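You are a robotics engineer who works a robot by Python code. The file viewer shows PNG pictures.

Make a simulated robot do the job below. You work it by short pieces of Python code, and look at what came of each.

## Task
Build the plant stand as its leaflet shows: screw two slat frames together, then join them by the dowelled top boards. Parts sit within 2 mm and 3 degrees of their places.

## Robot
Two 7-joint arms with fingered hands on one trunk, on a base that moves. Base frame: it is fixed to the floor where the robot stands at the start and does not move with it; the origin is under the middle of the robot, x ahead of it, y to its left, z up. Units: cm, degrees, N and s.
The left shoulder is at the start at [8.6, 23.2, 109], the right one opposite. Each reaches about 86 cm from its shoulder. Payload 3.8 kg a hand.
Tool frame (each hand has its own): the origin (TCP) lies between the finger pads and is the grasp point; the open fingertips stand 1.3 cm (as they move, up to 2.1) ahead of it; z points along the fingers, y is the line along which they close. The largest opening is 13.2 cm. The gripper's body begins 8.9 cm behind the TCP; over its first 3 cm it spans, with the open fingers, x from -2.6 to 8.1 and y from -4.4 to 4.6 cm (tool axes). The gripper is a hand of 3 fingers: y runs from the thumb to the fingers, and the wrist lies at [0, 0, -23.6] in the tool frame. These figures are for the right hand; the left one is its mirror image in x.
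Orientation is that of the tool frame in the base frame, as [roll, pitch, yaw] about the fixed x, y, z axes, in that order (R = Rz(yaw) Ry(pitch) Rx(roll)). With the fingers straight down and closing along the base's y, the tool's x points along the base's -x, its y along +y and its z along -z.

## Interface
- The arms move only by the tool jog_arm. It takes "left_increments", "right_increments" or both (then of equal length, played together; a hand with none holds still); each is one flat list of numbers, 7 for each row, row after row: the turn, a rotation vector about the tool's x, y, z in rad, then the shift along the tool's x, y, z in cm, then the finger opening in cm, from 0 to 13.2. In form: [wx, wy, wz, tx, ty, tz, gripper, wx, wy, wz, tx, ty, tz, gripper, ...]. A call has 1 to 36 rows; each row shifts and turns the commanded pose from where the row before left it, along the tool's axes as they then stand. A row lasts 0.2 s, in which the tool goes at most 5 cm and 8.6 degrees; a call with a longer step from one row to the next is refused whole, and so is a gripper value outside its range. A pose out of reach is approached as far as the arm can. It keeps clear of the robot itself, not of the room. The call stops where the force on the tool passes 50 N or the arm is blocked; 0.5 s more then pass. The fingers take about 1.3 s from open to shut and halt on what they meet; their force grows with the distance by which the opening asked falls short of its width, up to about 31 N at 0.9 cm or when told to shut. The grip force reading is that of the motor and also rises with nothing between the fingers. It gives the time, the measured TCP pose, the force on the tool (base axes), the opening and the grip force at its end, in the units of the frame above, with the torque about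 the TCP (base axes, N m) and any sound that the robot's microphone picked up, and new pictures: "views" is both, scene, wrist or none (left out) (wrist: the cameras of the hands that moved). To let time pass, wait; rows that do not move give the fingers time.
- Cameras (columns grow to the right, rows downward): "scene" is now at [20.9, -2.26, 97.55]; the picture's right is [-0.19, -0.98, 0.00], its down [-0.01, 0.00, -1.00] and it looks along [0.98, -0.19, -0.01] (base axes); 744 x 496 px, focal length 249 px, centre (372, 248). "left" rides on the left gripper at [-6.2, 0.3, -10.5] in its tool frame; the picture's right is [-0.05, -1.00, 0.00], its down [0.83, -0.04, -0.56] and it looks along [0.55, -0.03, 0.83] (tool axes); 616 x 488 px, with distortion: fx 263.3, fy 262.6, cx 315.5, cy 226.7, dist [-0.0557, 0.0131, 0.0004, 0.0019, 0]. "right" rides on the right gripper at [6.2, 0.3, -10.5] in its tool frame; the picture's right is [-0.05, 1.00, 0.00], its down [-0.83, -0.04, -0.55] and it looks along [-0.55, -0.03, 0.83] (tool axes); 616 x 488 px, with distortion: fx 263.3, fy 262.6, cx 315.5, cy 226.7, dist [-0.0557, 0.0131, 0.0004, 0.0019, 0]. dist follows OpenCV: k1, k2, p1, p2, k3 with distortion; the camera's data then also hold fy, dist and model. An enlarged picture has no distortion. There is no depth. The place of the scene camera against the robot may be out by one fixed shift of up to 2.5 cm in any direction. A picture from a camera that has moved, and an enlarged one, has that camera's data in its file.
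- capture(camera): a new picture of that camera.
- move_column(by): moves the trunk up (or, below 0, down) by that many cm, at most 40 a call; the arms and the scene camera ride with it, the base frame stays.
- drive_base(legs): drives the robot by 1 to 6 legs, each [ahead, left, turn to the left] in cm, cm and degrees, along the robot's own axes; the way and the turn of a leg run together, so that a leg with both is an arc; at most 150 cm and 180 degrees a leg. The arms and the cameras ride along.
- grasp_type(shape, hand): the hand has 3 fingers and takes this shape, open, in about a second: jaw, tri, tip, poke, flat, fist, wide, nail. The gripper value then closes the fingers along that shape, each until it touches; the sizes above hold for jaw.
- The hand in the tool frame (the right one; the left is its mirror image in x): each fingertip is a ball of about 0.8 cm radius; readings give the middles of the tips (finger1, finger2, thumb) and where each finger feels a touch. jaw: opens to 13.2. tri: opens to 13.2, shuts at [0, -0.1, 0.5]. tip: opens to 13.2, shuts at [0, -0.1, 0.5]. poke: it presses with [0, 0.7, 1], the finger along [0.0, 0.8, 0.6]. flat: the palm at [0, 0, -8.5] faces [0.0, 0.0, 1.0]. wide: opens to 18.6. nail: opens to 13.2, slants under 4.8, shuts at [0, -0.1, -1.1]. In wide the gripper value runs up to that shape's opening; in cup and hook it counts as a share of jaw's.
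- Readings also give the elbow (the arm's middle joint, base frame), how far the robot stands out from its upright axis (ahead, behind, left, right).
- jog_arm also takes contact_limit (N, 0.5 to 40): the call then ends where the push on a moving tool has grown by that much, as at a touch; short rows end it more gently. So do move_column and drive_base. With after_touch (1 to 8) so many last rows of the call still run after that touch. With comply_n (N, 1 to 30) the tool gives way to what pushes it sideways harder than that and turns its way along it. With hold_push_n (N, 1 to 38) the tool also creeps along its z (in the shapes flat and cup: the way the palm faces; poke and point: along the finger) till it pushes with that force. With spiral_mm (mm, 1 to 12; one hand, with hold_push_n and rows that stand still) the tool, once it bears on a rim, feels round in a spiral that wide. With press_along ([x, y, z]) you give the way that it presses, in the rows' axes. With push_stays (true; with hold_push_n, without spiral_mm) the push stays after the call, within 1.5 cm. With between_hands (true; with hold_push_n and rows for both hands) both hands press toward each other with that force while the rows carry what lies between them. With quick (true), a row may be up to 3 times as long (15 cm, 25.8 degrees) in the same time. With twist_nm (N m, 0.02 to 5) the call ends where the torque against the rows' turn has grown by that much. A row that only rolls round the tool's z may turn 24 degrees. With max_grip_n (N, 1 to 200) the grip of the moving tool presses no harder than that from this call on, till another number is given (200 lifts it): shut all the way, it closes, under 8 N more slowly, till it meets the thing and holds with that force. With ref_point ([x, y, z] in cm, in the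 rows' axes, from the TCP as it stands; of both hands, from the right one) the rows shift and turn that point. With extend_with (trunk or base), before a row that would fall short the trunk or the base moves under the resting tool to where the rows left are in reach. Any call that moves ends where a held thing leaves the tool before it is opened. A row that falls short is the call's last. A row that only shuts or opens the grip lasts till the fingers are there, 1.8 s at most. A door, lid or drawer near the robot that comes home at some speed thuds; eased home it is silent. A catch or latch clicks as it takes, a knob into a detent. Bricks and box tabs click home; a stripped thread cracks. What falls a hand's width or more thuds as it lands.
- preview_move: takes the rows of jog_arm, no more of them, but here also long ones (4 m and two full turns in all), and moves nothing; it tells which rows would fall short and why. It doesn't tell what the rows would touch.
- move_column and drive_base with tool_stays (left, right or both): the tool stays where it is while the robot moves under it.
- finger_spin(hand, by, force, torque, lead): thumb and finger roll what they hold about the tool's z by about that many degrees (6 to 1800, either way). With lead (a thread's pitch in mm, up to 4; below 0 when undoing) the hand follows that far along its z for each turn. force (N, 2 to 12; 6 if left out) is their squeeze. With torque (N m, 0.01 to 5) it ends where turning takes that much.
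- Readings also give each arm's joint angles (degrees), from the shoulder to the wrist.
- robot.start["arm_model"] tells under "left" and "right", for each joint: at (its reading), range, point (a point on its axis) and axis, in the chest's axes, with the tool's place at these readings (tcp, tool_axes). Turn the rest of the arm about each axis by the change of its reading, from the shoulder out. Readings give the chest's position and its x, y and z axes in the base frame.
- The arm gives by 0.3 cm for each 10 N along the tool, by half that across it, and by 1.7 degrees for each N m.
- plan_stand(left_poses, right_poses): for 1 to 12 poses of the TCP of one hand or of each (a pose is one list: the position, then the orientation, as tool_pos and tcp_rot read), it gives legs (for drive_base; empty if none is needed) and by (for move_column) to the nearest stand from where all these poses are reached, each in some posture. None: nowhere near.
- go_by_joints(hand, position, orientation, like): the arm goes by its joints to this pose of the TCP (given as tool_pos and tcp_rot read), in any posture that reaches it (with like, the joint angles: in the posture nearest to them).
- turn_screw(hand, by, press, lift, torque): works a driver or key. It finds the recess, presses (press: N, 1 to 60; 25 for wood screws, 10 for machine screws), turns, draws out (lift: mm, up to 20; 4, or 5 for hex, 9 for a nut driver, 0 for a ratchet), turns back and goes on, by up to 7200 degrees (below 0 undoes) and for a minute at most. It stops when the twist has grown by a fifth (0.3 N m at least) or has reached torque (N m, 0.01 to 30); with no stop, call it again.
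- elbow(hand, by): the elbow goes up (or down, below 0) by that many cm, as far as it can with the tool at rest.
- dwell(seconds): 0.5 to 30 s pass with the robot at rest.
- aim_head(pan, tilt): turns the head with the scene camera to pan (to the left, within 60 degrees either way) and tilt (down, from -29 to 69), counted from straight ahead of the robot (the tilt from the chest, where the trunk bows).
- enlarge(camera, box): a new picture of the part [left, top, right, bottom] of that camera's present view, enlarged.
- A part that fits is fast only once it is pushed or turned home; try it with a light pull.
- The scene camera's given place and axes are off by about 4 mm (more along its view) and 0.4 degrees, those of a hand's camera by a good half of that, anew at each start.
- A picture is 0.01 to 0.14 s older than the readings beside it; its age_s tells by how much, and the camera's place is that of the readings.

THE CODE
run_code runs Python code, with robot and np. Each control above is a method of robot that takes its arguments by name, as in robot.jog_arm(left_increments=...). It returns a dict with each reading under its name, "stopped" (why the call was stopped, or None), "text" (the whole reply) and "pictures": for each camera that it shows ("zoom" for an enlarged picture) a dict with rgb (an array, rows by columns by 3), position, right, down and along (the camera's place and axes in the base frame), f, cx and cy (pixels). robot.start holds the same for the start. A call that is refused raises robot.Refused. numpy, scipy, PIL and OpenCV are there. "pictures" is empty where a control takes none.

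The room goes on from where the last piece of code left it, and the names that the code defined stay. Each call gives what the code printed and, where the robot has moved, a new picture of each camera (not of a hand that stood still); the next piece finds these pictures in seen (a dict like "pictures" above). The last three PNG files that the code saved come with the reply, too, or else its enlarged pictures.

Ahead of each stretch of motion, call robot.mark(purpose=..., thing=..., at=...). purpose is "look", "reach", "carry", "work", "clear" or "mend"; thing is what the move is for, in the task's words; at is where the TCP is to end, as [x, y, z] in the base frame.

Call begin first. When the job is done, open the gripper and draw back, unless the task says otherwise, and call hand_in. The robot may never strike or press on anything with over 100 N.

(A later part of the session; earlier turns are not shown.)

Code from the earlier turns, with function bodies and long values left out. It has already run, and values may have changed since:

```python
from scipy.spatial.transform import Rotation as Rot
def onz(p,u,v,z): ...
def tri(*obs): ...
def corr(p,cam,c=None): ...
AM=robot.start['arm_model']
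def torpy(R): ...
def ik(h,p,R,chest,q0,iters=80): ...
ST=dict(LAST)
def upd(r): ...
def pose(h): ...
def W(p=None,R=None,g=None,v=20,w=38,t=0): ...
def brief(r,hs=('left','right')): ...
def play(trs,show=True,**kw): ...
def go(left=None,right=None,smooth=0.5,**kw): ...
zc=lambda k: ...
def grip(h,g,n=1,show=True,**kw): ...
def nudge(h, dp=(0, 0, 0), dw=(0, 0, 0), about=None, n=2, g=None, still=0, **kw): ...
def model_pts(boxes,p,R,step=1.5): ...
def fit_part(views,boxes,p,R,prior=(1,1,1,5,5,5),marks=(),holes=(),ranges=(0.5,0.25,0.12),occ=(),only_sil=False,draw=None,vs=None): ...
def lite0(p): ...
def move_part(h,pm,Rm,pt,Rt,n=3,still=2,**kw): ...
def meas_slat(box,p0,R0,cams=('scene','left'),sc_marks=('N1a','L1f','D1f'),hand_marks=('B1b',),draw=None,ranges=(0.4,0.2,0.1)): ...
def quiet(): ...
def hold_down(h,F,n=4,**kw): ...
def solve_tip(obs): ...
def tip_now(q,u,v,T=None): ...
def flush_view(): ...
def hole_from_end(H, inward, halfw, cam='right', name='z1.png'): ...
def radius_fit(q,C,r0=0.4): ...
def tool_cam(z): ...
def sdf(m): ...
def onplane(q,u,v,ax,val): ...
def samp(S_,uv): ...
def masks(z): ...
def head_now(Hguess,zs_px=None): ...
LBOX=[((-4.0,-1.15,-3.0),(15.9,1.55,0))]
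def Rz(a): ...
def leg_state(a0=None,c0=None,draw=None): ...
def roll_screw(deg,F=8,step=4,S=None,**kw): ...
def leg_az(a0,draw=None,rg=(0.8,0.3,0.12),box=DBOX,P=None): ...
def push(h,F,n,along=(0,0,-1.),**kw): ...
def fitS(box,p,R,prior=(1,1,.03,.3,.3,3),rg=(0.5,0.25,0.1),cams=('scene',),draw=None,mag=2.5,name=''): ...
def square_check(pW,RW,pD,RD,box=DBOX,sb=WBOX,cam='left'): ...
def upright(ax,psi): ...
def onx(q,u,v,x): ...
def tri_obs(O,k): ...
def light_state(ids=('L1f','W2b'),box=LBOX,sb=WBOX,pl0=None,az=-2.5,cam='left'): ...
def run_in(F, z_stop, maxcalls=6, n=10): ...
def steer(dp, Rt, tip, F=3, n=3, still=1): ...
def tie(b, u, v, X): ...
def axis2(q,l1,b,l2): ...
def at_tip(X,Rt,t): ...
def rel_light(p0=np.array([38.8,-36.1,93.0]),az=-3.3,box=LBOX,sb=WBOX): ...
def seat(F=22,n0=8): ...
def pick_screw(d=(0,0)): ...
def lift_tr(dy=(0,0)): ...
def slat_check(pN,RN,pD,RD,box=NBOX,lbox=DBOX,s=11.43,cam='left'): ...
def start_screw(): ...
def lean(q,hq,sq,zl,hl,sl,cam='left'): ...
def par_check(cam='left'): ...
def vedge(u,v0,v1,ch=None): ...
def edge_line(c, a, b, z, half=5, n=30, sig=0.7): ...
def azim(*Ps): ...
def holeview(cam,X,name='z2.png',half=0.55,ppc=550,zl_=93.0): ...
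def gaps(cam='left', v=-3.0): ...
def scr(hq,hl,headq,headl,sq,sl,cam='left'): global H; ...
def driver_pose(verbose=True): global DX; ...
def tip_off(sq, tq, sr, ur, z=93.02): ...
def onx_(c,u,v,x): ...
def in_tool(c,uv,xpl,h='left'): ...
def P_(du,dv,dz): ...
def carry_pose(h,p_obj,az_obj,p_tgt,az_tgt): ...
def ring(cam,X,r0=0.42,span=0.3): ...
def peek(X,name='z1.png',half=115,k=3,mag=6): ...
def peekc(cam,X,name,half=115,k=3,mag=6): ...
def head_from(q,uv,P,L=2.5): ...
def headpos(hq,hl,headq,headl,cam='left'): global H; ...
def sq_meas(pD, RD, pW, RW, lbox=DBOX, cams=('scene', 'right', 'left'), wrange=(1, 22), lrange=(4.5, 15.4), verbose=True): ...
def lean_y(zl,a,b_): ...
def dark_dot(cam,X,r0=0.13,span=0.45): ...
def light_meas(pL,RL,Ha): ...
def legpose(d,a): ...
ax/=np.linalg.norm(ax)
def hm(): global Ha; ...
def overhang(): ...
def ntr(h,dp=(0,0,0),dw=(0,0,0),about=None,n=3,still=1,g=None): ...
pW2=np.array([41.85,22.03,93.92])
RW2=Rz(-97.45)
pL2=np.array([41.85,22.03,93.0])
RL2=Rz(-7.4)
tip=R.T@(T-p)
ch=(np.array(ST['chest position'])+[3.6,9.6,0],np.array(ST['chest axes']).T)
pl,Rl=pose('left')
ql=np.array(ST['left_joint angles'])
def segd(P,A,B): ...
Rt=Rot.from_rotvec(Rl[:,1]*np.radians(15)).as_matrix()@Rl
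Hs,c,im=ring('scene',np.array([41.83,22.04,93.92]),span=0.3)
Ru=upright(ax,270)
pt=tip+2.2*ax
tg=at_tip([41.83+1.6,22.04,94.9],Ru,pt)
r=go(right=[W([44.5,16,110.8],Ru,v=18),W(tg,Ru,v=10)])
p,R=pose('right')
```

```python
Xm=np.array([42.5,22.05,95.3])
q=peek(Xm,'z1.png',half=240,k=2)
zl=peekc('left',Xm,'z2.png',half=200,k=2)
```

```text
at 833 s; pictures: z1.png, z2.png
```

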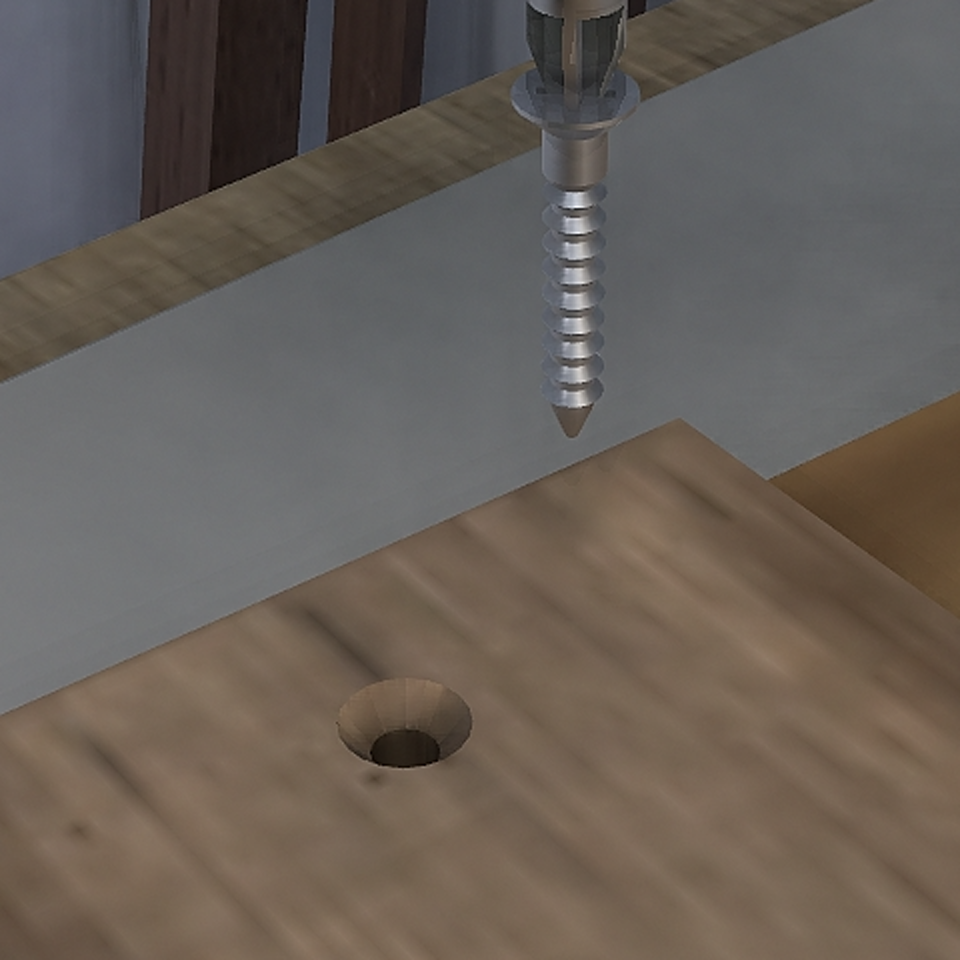

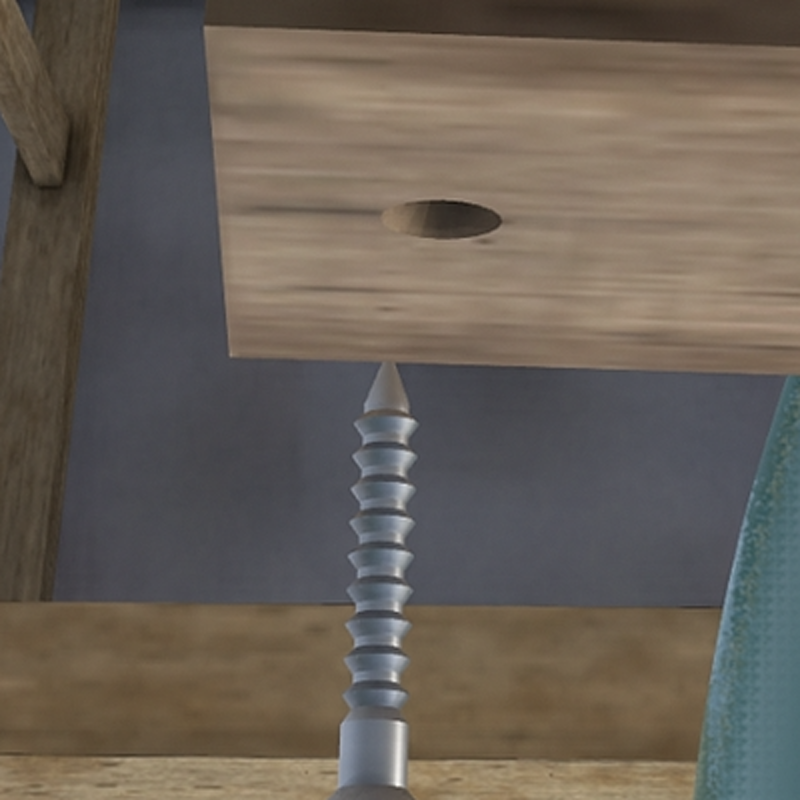

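```python
H=onz(q,404.5,723,93.92); b=tie(corr(zl,'left'),442,219,H)
Pt,e=tri((q,572,438),(b,389,358)); print(H,'point-H',Pt-H,e)
a=axis2(q,((576,97),(572,438)),b,((373.5,760),(388,385))); print('axis',a)
p,R=pose('right'); print('model axis',R@ax,'model point',p+R@pt)
```

```text
[41.724 21.93  93.92 ] point-H [1.57  0.117 1.328] [0.009, 0.009]
axis [-0.014 -0.008  1.   ]
model axis [ 0.009 -0.002 -1.   ] model point [43.469 22.148 95.223]
at 833 s; pictures: none, as the robot has not moved
```

```python
p,R=pose('right'); pt=R.T@(Pt-p); ax=R.T@(-a/np.linalg.norm(a)); print(pt,np.degrees(ax[:2]))
Ru=upright(ax,270)
tg=at_tip(H+[0,0,0.1],Ru,pt)
r=go(right=[W(at_tip(H+[0.2,0,0.9],Ru,pt),Ru,v=5),W(tg,Ru,v=3),W(tg,Ru,t=0.1)])
Xm=H+[0,0,1.1]
q=peek(Xm,'z1.png',half=150,k=3)
zl=peekc('left',Xm,'z2.png',half=150,k=3)
```

```text
[-0.572  0.065 15.602] [-3.156 -0.377]
t=834.4 stopped=None
 right pos [41.73, 22.1, 109.75] rot [179.7, -3.0, -90.2] F [0.0, -0.3, -2.9] T [0.02, 0.01, -0.03] w 3.69 gf 31.3 q [122.3, 4.3, -72.3, 69.6, -69.0, 94.5, 92.3] elb [40.34, -6.5, 131.93]
  right joints allow a turn about the tool's z of: [130.0, -260.0]
  right_touch: [[1.09, 2.01, 0.42], [-1.12, 2.2, 0.59], [-0.01, -2.14, 0.26]]
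  right err [-0.162 -0.118  0.12 ] 0.27 deg
at 834 s; pictures: scene, right, z1.png, z2.png
```

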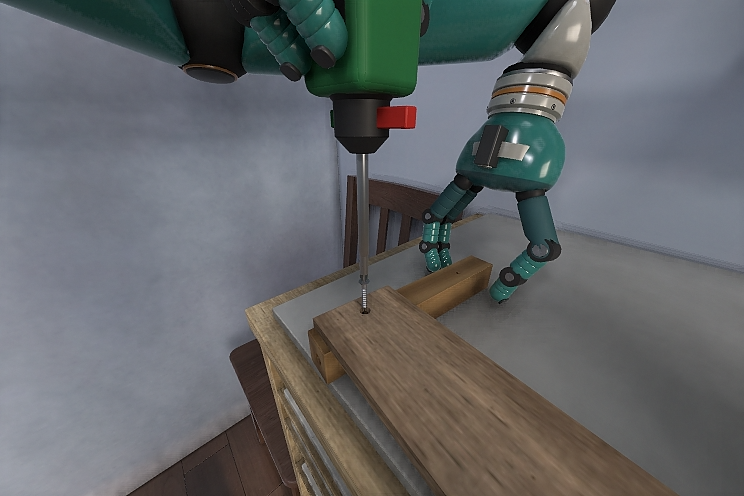

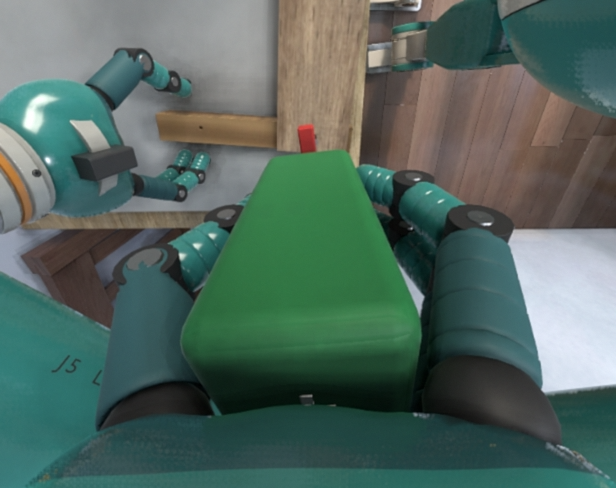

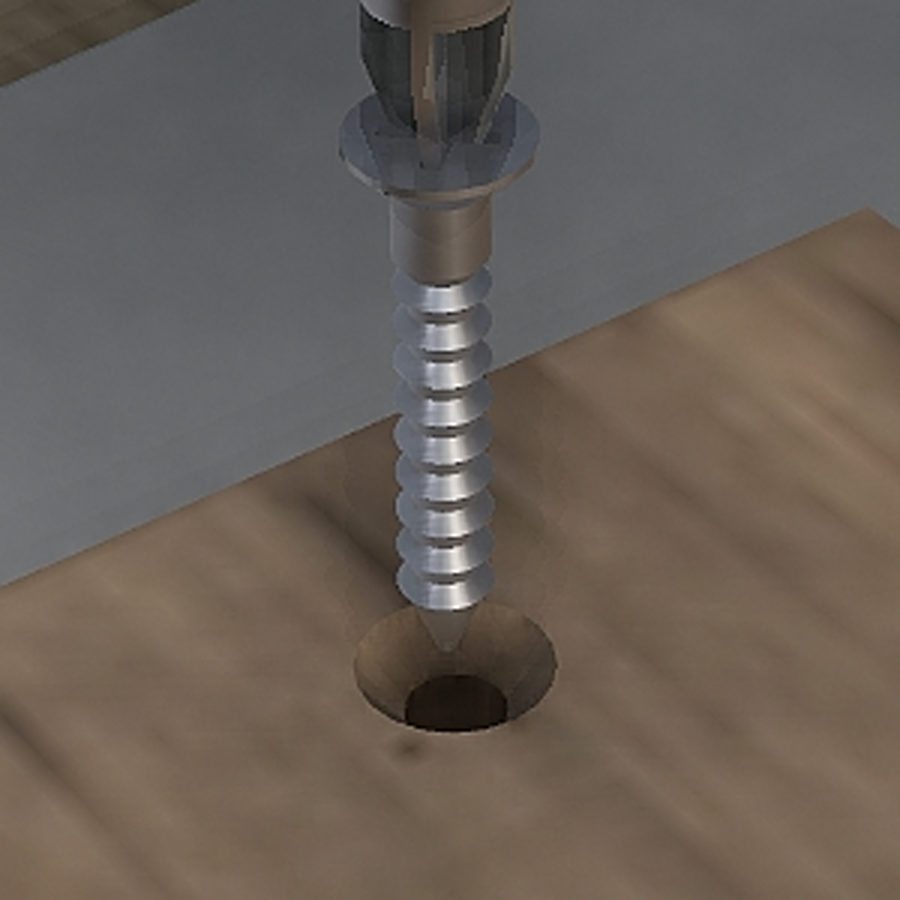

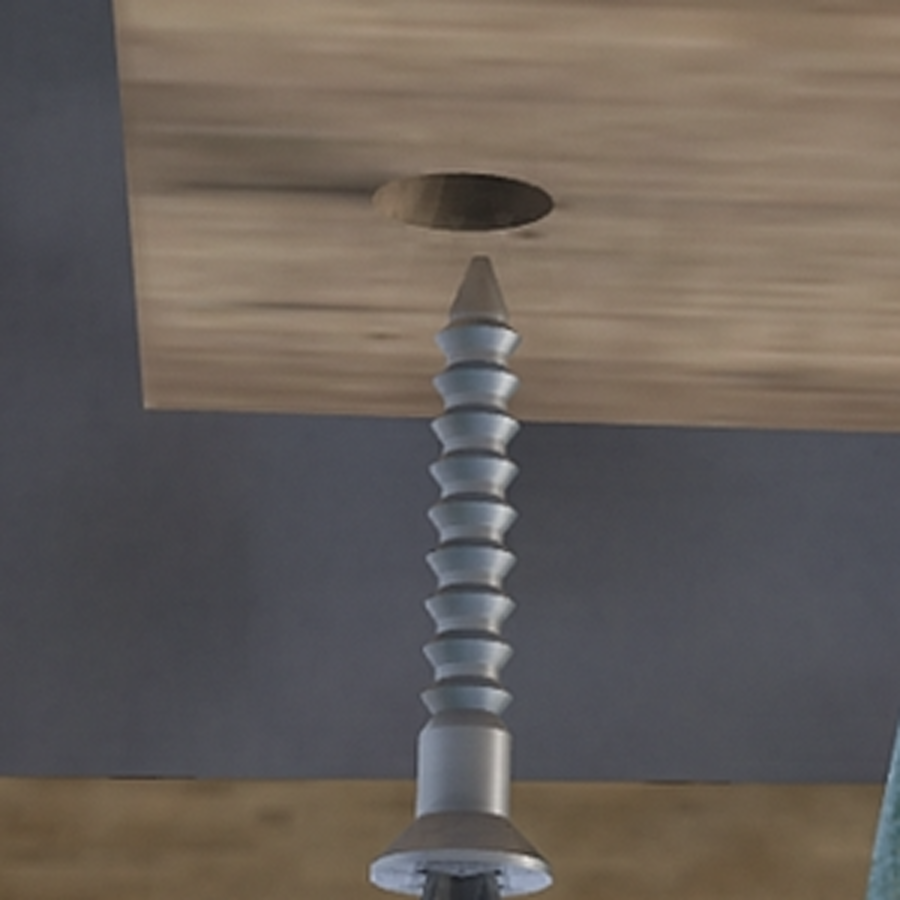

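```python
hd,a=scr((456,665),(463,202),(440,138),(461,876),(447,652),(481,257))
pnt=hd-2.5*a
r=nudge('right',(-pnt[0]*0.8,-pnt[1]*0.8,-0.3),n=1,show=False)
p,R=pose('right'); print(p)
r=nudge('right',(0,0,1.42-hd[2]+0.3),n=4,contact_limit=2.5)
q=peek(Xm-[0,0,.5],'z1.png',half=150,k=3)
zl=peekc('left',Xm-[0,0,.5],'z2.png',half=150,k=3)
```

```text
H [41.725 21.938 93.92 ] head [-0.139 -0.096  2.726] [0.015, 0.015] axis [-0.    -0.003  1.   ] point [-0.138 -0.089  0.226]
[ 41.84  22.04 109.42]
t=836.2 stopped=None
 right pos [41.92, 22.05, 108.37] rot [179.6, -3.0, -90.2] F [0.3, 0.3, -2.7] T [0.02, -0.03, -0.01] w 3.69 gf 30.8 q [121.2, 4.0, -73.3, 70.4, -69.9, 93.2, 92.5] elb [40.48, -6.76, 131.05]
  right joints allow a turn about the tool's z of: [130.0, -260.0]
  right_touch: [[1.15, 2.03, 0.44], [-1.31, 2.23, 0.65], [0.07, -2.12, 0.31]]
  right err [ 0.08   0.01  -0.044] 0.00 deg
at 836 s; pictures: scene, right, z1.png, z2.png
```

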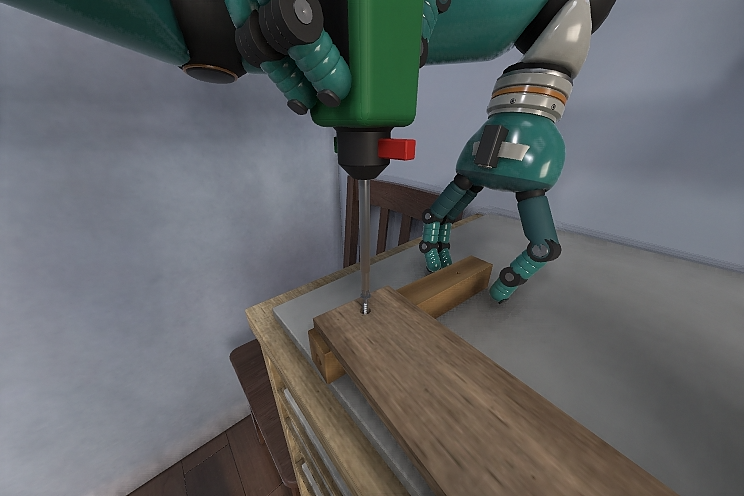

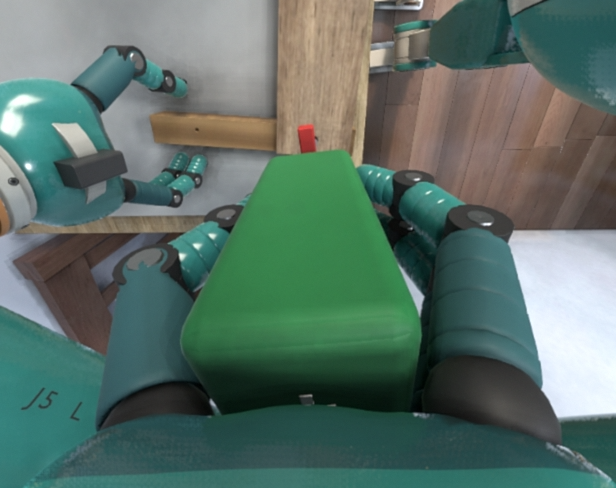

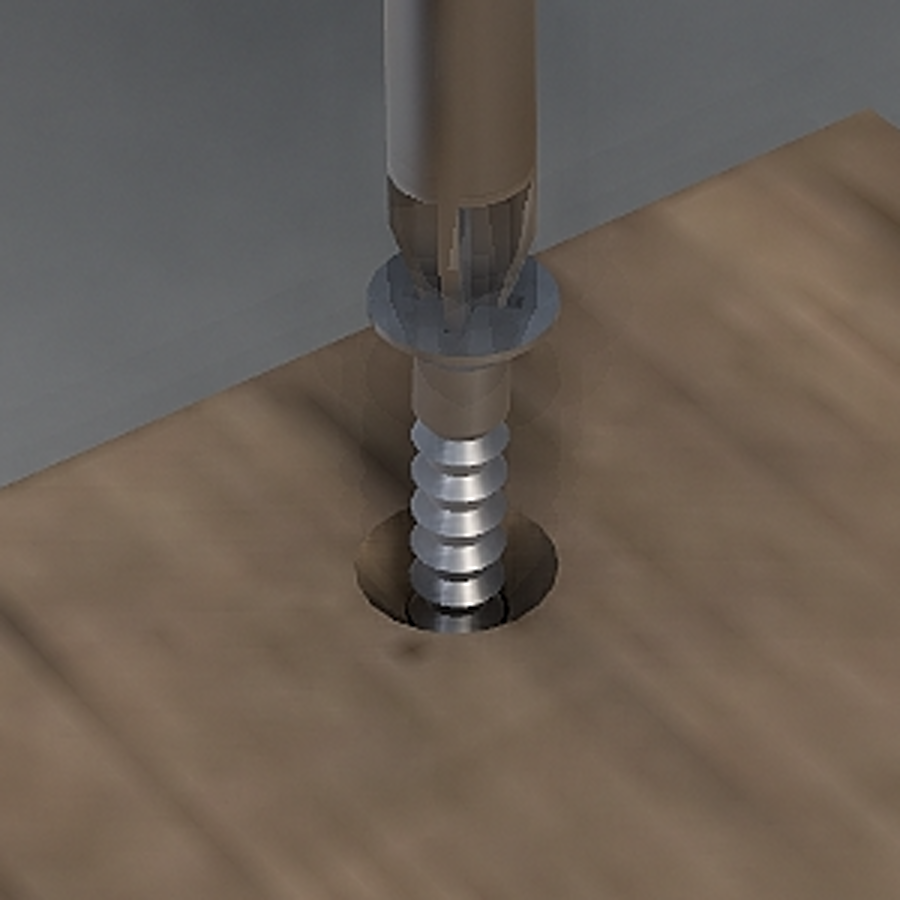

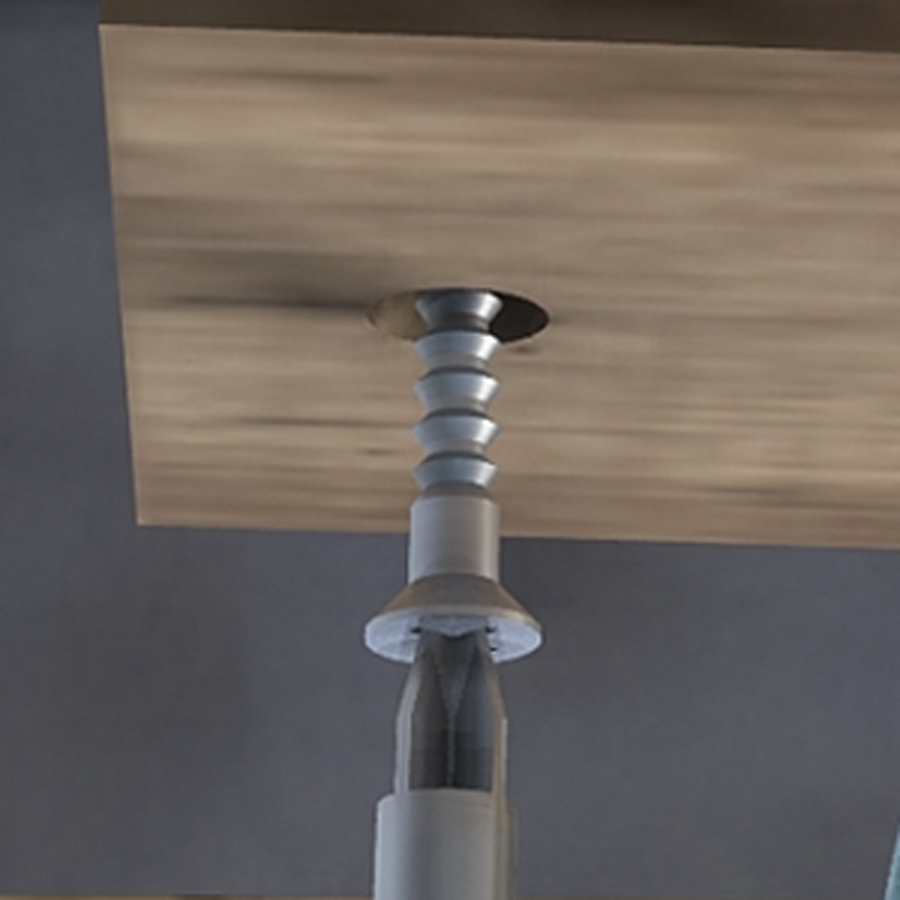

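```python
hd=headpos((457,568),(459,317),(463,300),(454,637))
def legc(cam='left',pL=None,RL=None,s=(9.5,15.4)):
    pL=pL2 if pL is None else pL; RL=RL2 if RL is None else RL
    o=sq_meas(pL,RL,pW2,RW2,lbox=LBOX,cams=(cam,),lrange=s); return o
X,c=dark_dot('left',np.array([53.2,20.55,93.0])); print('foot by left',X)
pl,Rl=pose('left'); print(pl,torpy(Rl))
pL2=np.array([41.85,22.03,93.0]); RL2=Rz(-7.48)
o=sq_meas(pL2,RL2,pW2,RW2,lbox=LBOX,cams=('left','right'))
o=sq_meas(pL2+[-0.1,-0.1,0],RL2,pW2+[-0.1,-0.1,0],Rz(-97.6),lbox=LBOX,cams=('scene',))
```

```text
H [41.727 21.922 93.92 ] head-H [ 0.021 -0.035  1.373] [0.001, 0.001]
foot by left [53.21 20.39 93.  ]
[55.11 20.17 92.36] [-179.8  -15.   173.1]
left {'L0': (-7.65, 10.9, 0.007, -0.12), 'L1': (-7.58, 10.9, 0.007, -0.14), 'W0': (82.12, 10.7, 0.007, -0.2), 'W1': (82.11, 18.2, 0.004, -0.19)}
right {'L0': (-7.78, 9.0, 0.006, 0.01), 'L1': (-7.71, 10.9, 0.003, -0.06), 'W0': (82.32, 2.8, 0.004, 0.11), 'W1': (82.32, 9.0, 0.001, 0.12)}
scene {'L0': (-7.92, 10.9, 0.007, 0.04), 'L1': (-7.68, 10.9, 0.003, -0.02), 'W0': (82.35, 9.0, 0.001, -0.02), 'W1': (82.36, 12.0, 0.001, -0.01)}
at 836 s; pictures: 3157_zoom.png, 3159_zoom.png, 3161_zoom.png
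```

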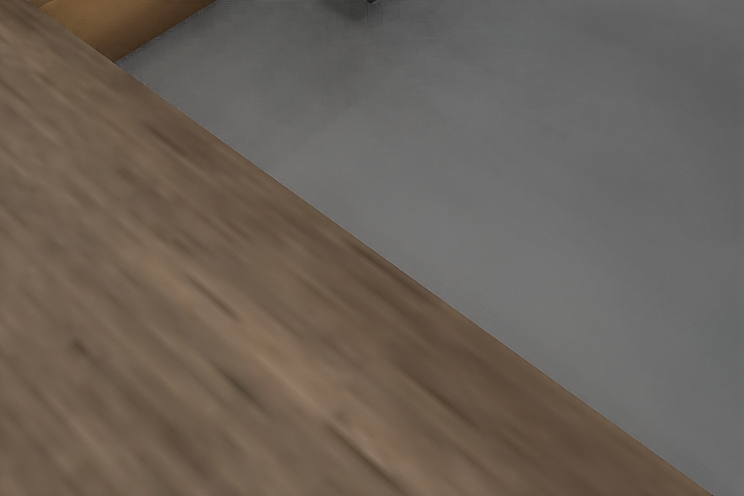

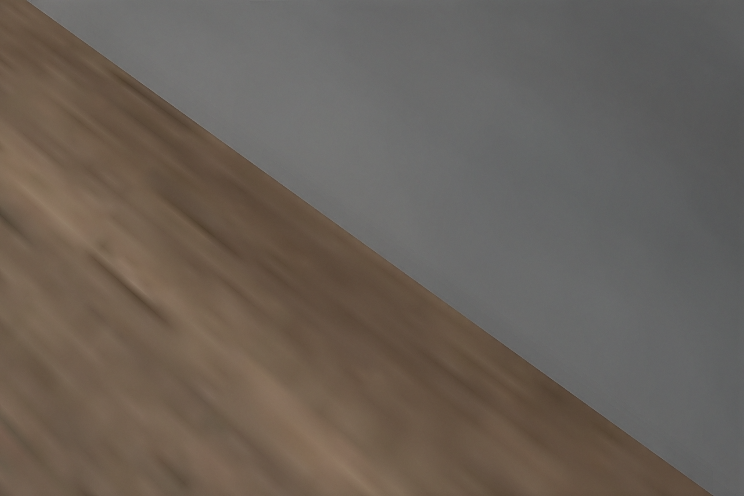

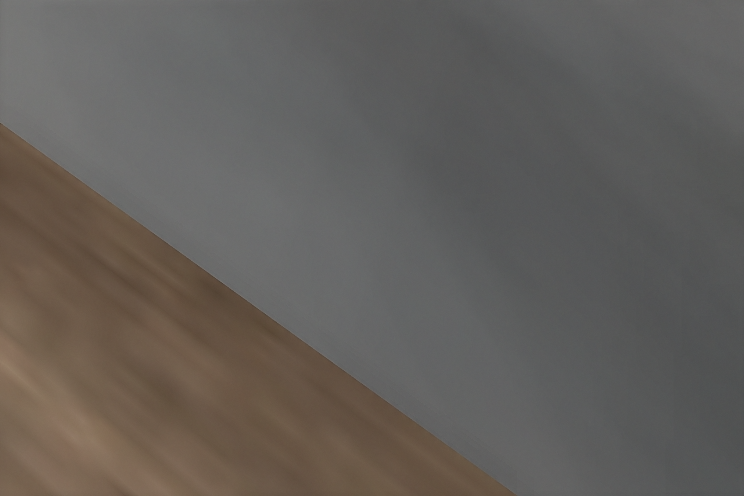

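```python
robot.mark(purpose='reach',thing='light leg of frame 2',at=[55.1,20.26,92.3])
tr=ntr('left',(0,0.09,-0.05),dw=(0,0,0.3),n=2,still=0,g=3.6)
r=play({'left':tr},show=False)
r=grip('left',0)
q=peek(Xm-[0,0,.5],'z1.png',half=150,k=3)
zl=peekc('left',Xm-[0,0,.5],'z2.png',half=150,k=3)
```

```text
t=838.2 stopped=None
 left pos [55.16, 20.33, 92.57] rot [-179.9, -14.6, 173.7] F [-0.3, 0.2, 0.7] T [0.02, -0.04, 0.03] w 2.37 gf 30.9 q [75.4, 49.0, -62.0, 89.1, -87.2, 101.6, -41.3] elb [41.24, 42.17, 115.19]
  left joints allow a turn about the tool's z of: [130.0, -210.0]
  left_touch: [[-1.08, 1.41, 0.55], [1.1, 1.4, 0.48], [-0.04, -1.24, 0.26]]
  right_touch: [[1.11, 2.03, 0.52], [-1.12, 2.21, 0.64], [-0.02, -2.05, 0.32]]
  tips [[-1.14, 1.92, 0.44], [1.17, 1.87, 0.55], [0.1, -1.87, 0.27]]
at 838 s; pictures: scene, left, z1.png, z2.png
```

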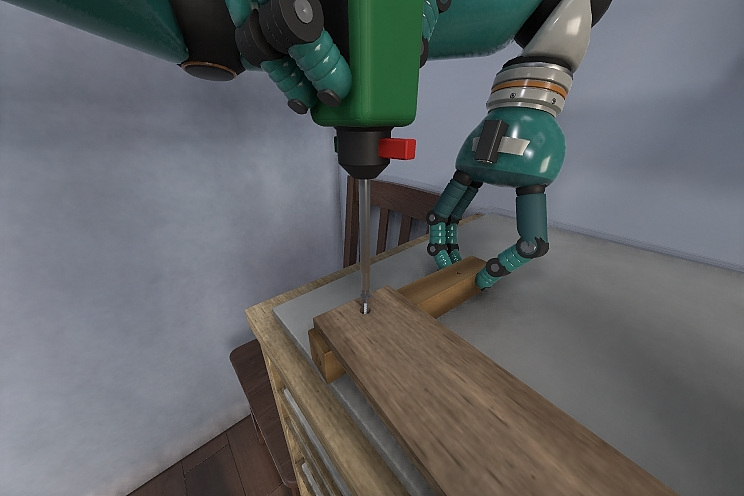

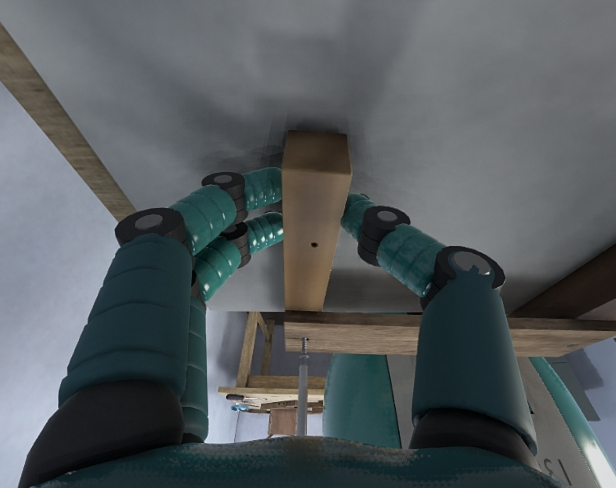

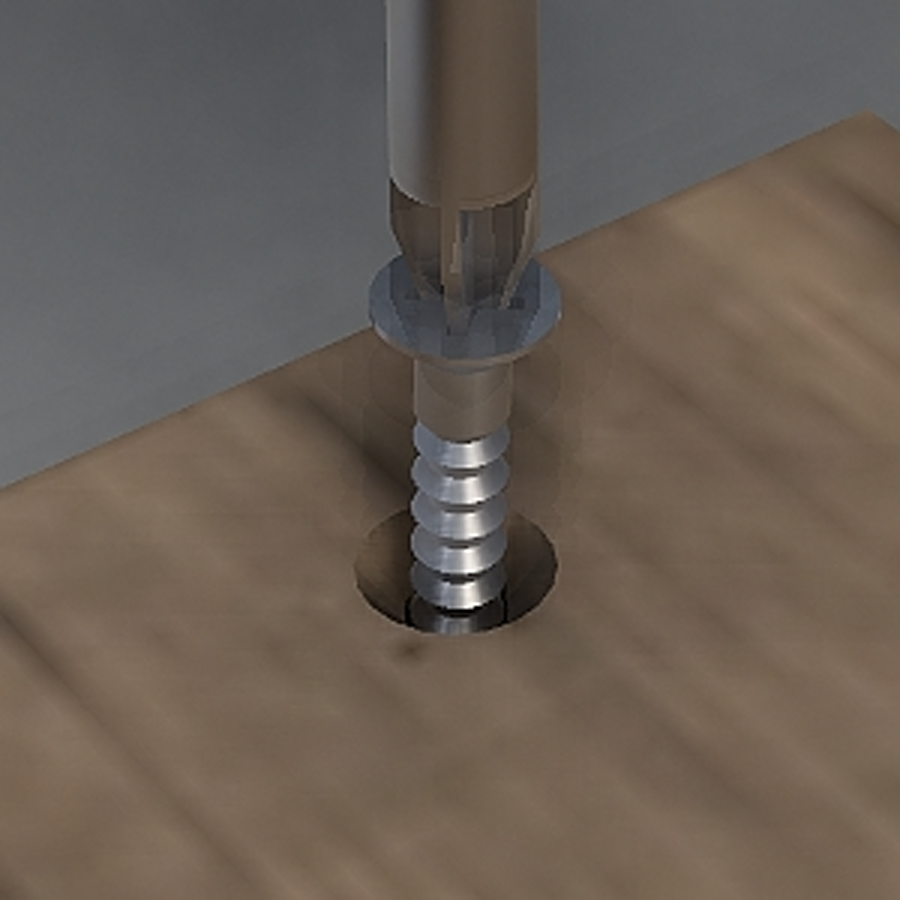

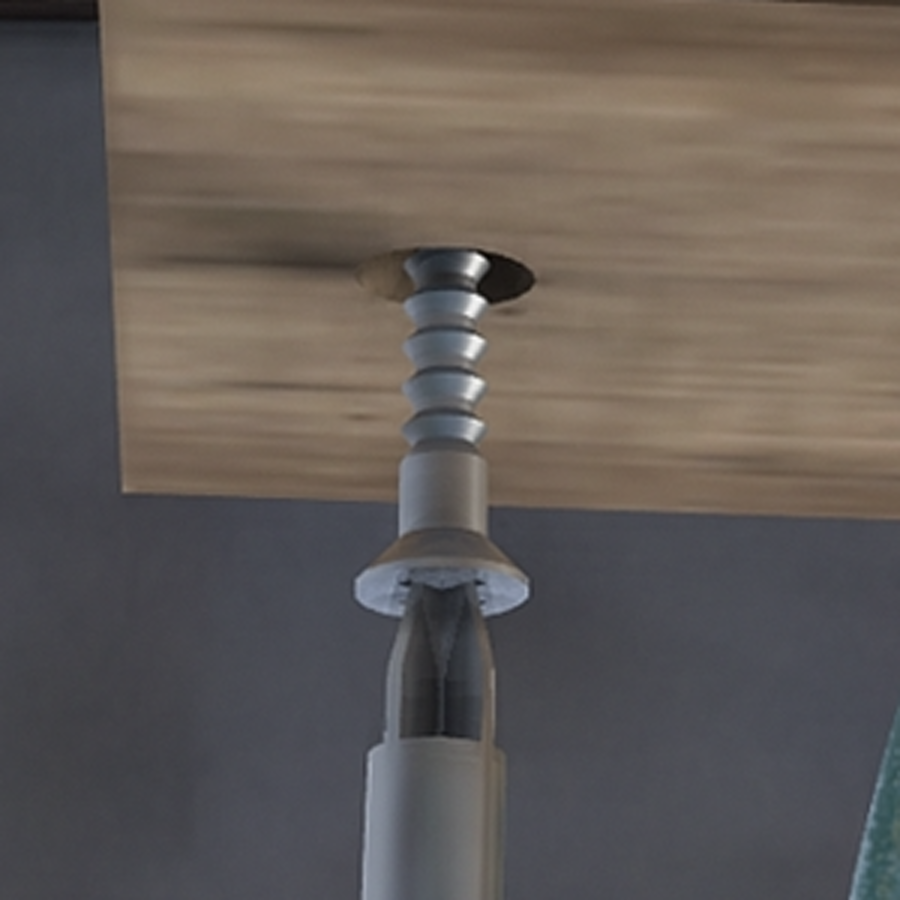

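```python
z0=pose('right')[0][2]
robot.mark(purpose='work',thing='screw 2 of frame 2',at=[41.9,22.05,float(z0-1.4)])
r=push('right',9,5); print(r['right_tool_pos'],r['right_force'],r['right_wrist_torque'],r['left_force'],r.get('heard'))
q=peek(Xm-[0,0,.5],'z1.png',half=150,k=3)
zl=peekc('left',Xm-[0,0,.5],'z2.png',half=150,k=3)
```

```text
[41.99, 22.0, 108.15] [0.9, 0.0, 6.9] [-0.11, -0.03, 0.04] [-0.1, 0.1, 0.1] None
at 840 s; pictures: scene, z1.png, z2.png
```

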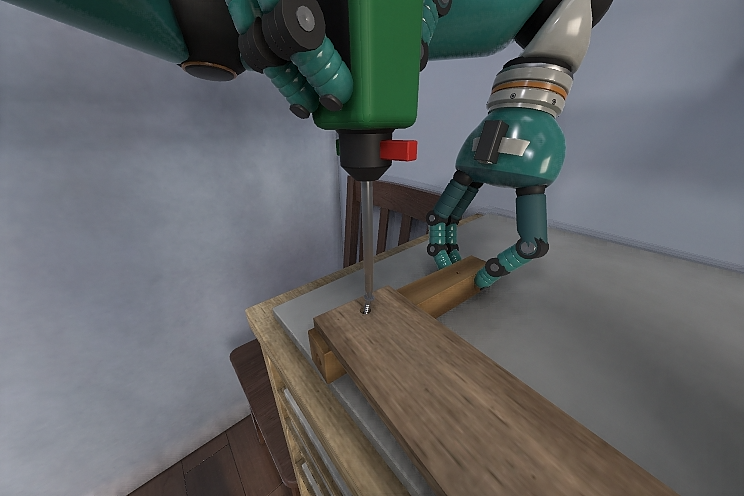

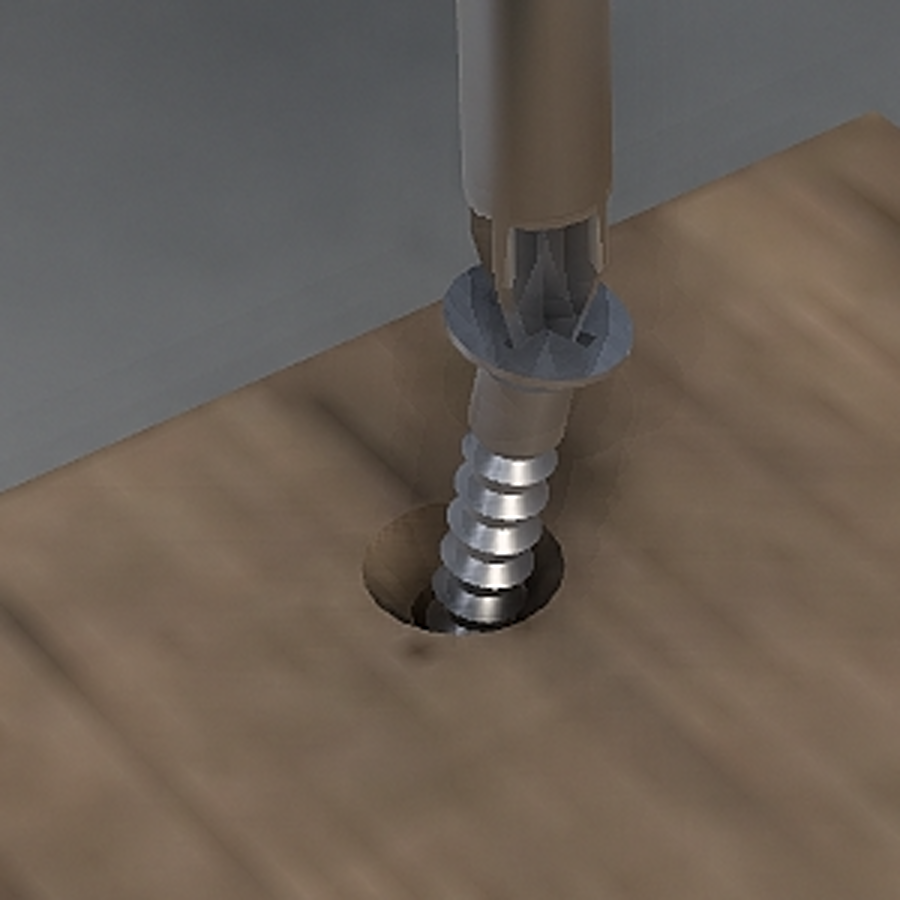

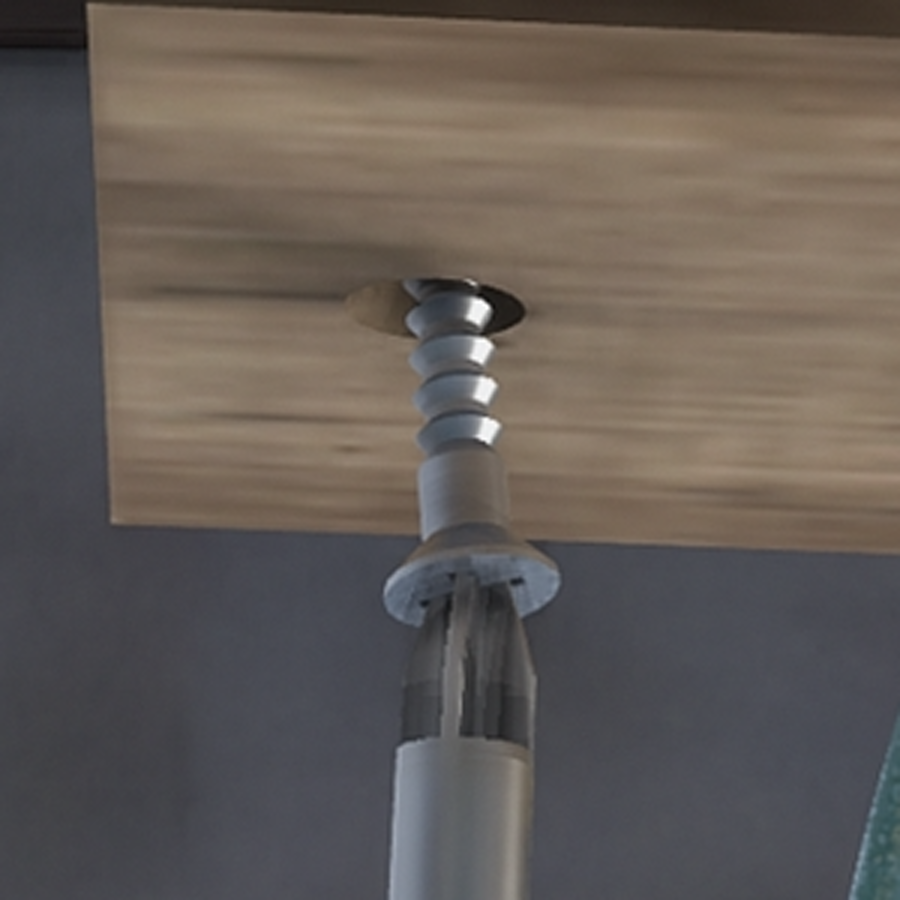

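```python
hd=headpos((464,568),(436,308),(539,325),(472,590))
robot.mark(purpose='mend',thing='screw 2 of frame 2',at=[41.85,22.08,108.35])
r=nudge('right',(-0.12,0.08,0.25),n=2,still=1)
q=peek(Xm-[0,0,.5],'z1.png',half=150,k=3)
zl=peekc('left',Xm-[0,0,.5],'z2.png',half=150,k=3)
```

```text
H [41.75  21.899 93.92 ] head-H [ 0.199 -0.243  1.277] [0.007, 0.007]
t=841.2 stopped=None
 right pos [41.91, 22.2, 108.21] rot [179.7, -3.1, -90.1] F [-0.2, 0.1, 1.3] T [-0.08, 0.01, 0.03] w 3.69 gf 30.4 q [121.2, 3.7, -73.3, 70.2, -69.9, 93.2, 92.6] elb [40.51, -6.29, 130.73]
  right joints allow a turn about the tool's z of: [130.0, -260.0]
  left_touch: [[-1.05, 1.46, 0.52], [1.16, 1.36, 0.53], [-0.03, -1.34, 0.34]]
  right_touch: [[1.11, 2.03, 0.46], [-1.18, 2.22, 0.62], [-0.01, -2.1, 0.31]]
  right err [ 0.04  0.12 -0.19] 0.29 deg
at 842 s; pictures: scene, z1.png, z2.png
```

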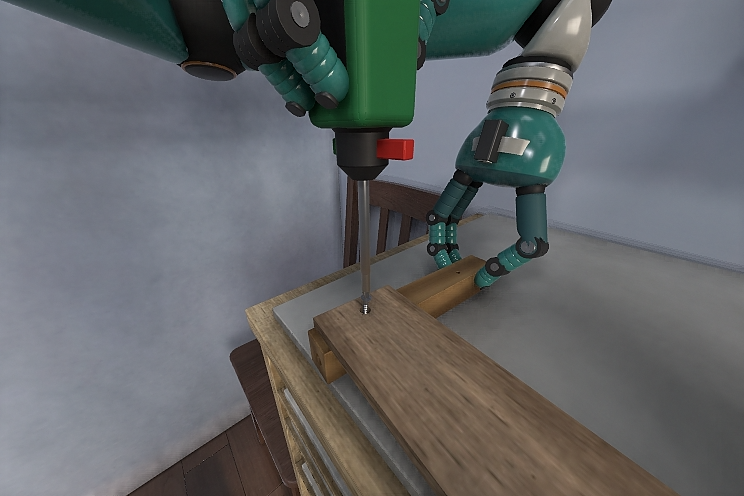

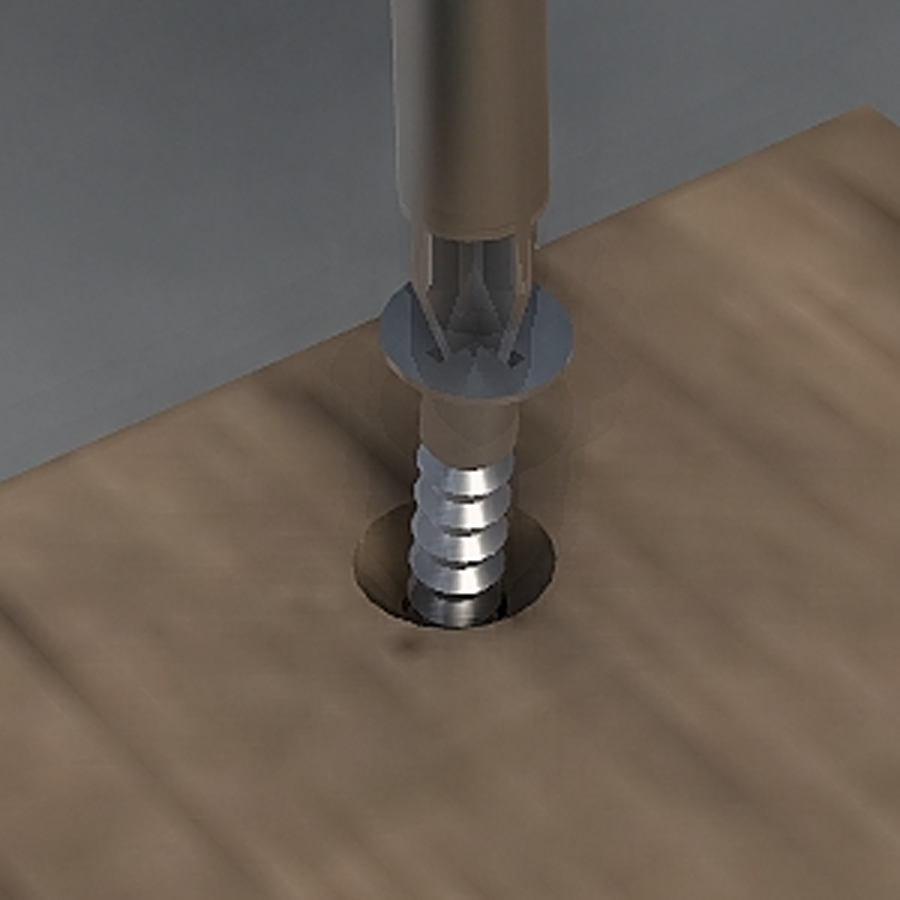

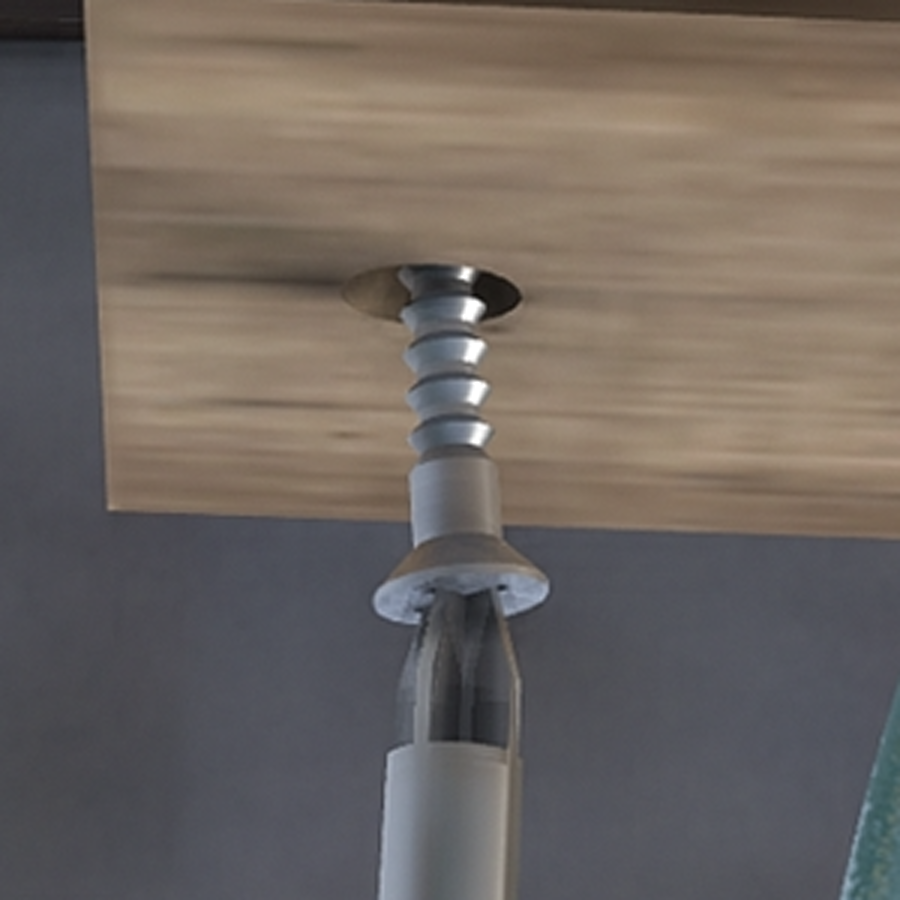

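```python
hd=headpos((455,564),(432,294),(477,340),(461,595))
r=nudge('right',(0.0,0.11,0.12),n=2,still=1)
q=peek(Xm-[0,0,.5],'z1.png',half=150,k=3)
zl=peekc('left',Xm-[0,0,.5],'z2.png',half=150,k=3)
```

```text
H [41.749 21.952 93.92 ] head-H [-0.047 -0.191  1.29 ] [0.013, 0.013]
t=844.0 stopped=None
 right pos [41.77, 22.23, 108.28] rot [179.5, -3.1, -90.2] F [-0.7, 0.2, -2.0] T [-0.04, 0.01, -0.03] w 3.69 gf 31.1 q [121.3, 3.6, -73.3, 70.1, -69.8, 93.2, 92.6] elb [40.51, -6.29, 130.73]
  right joints allow a turn about the tool's z of: [130.0, -260.0]
  left_touch: [[-1.1, 1.42, 0.55], [1.17, 1.41, 0.42], [0.01, -1.25, 0.31]]
  right_touch: [[1.07, 2.0, 0.49], [-1.22, 2.17, 0.6], [-0.06, -2.1, 0.35]]
  right err [-0.14 -0.08 -0.05] 0.23 deg
at 844 s; pictures: scene, z1.png, z2.png
```

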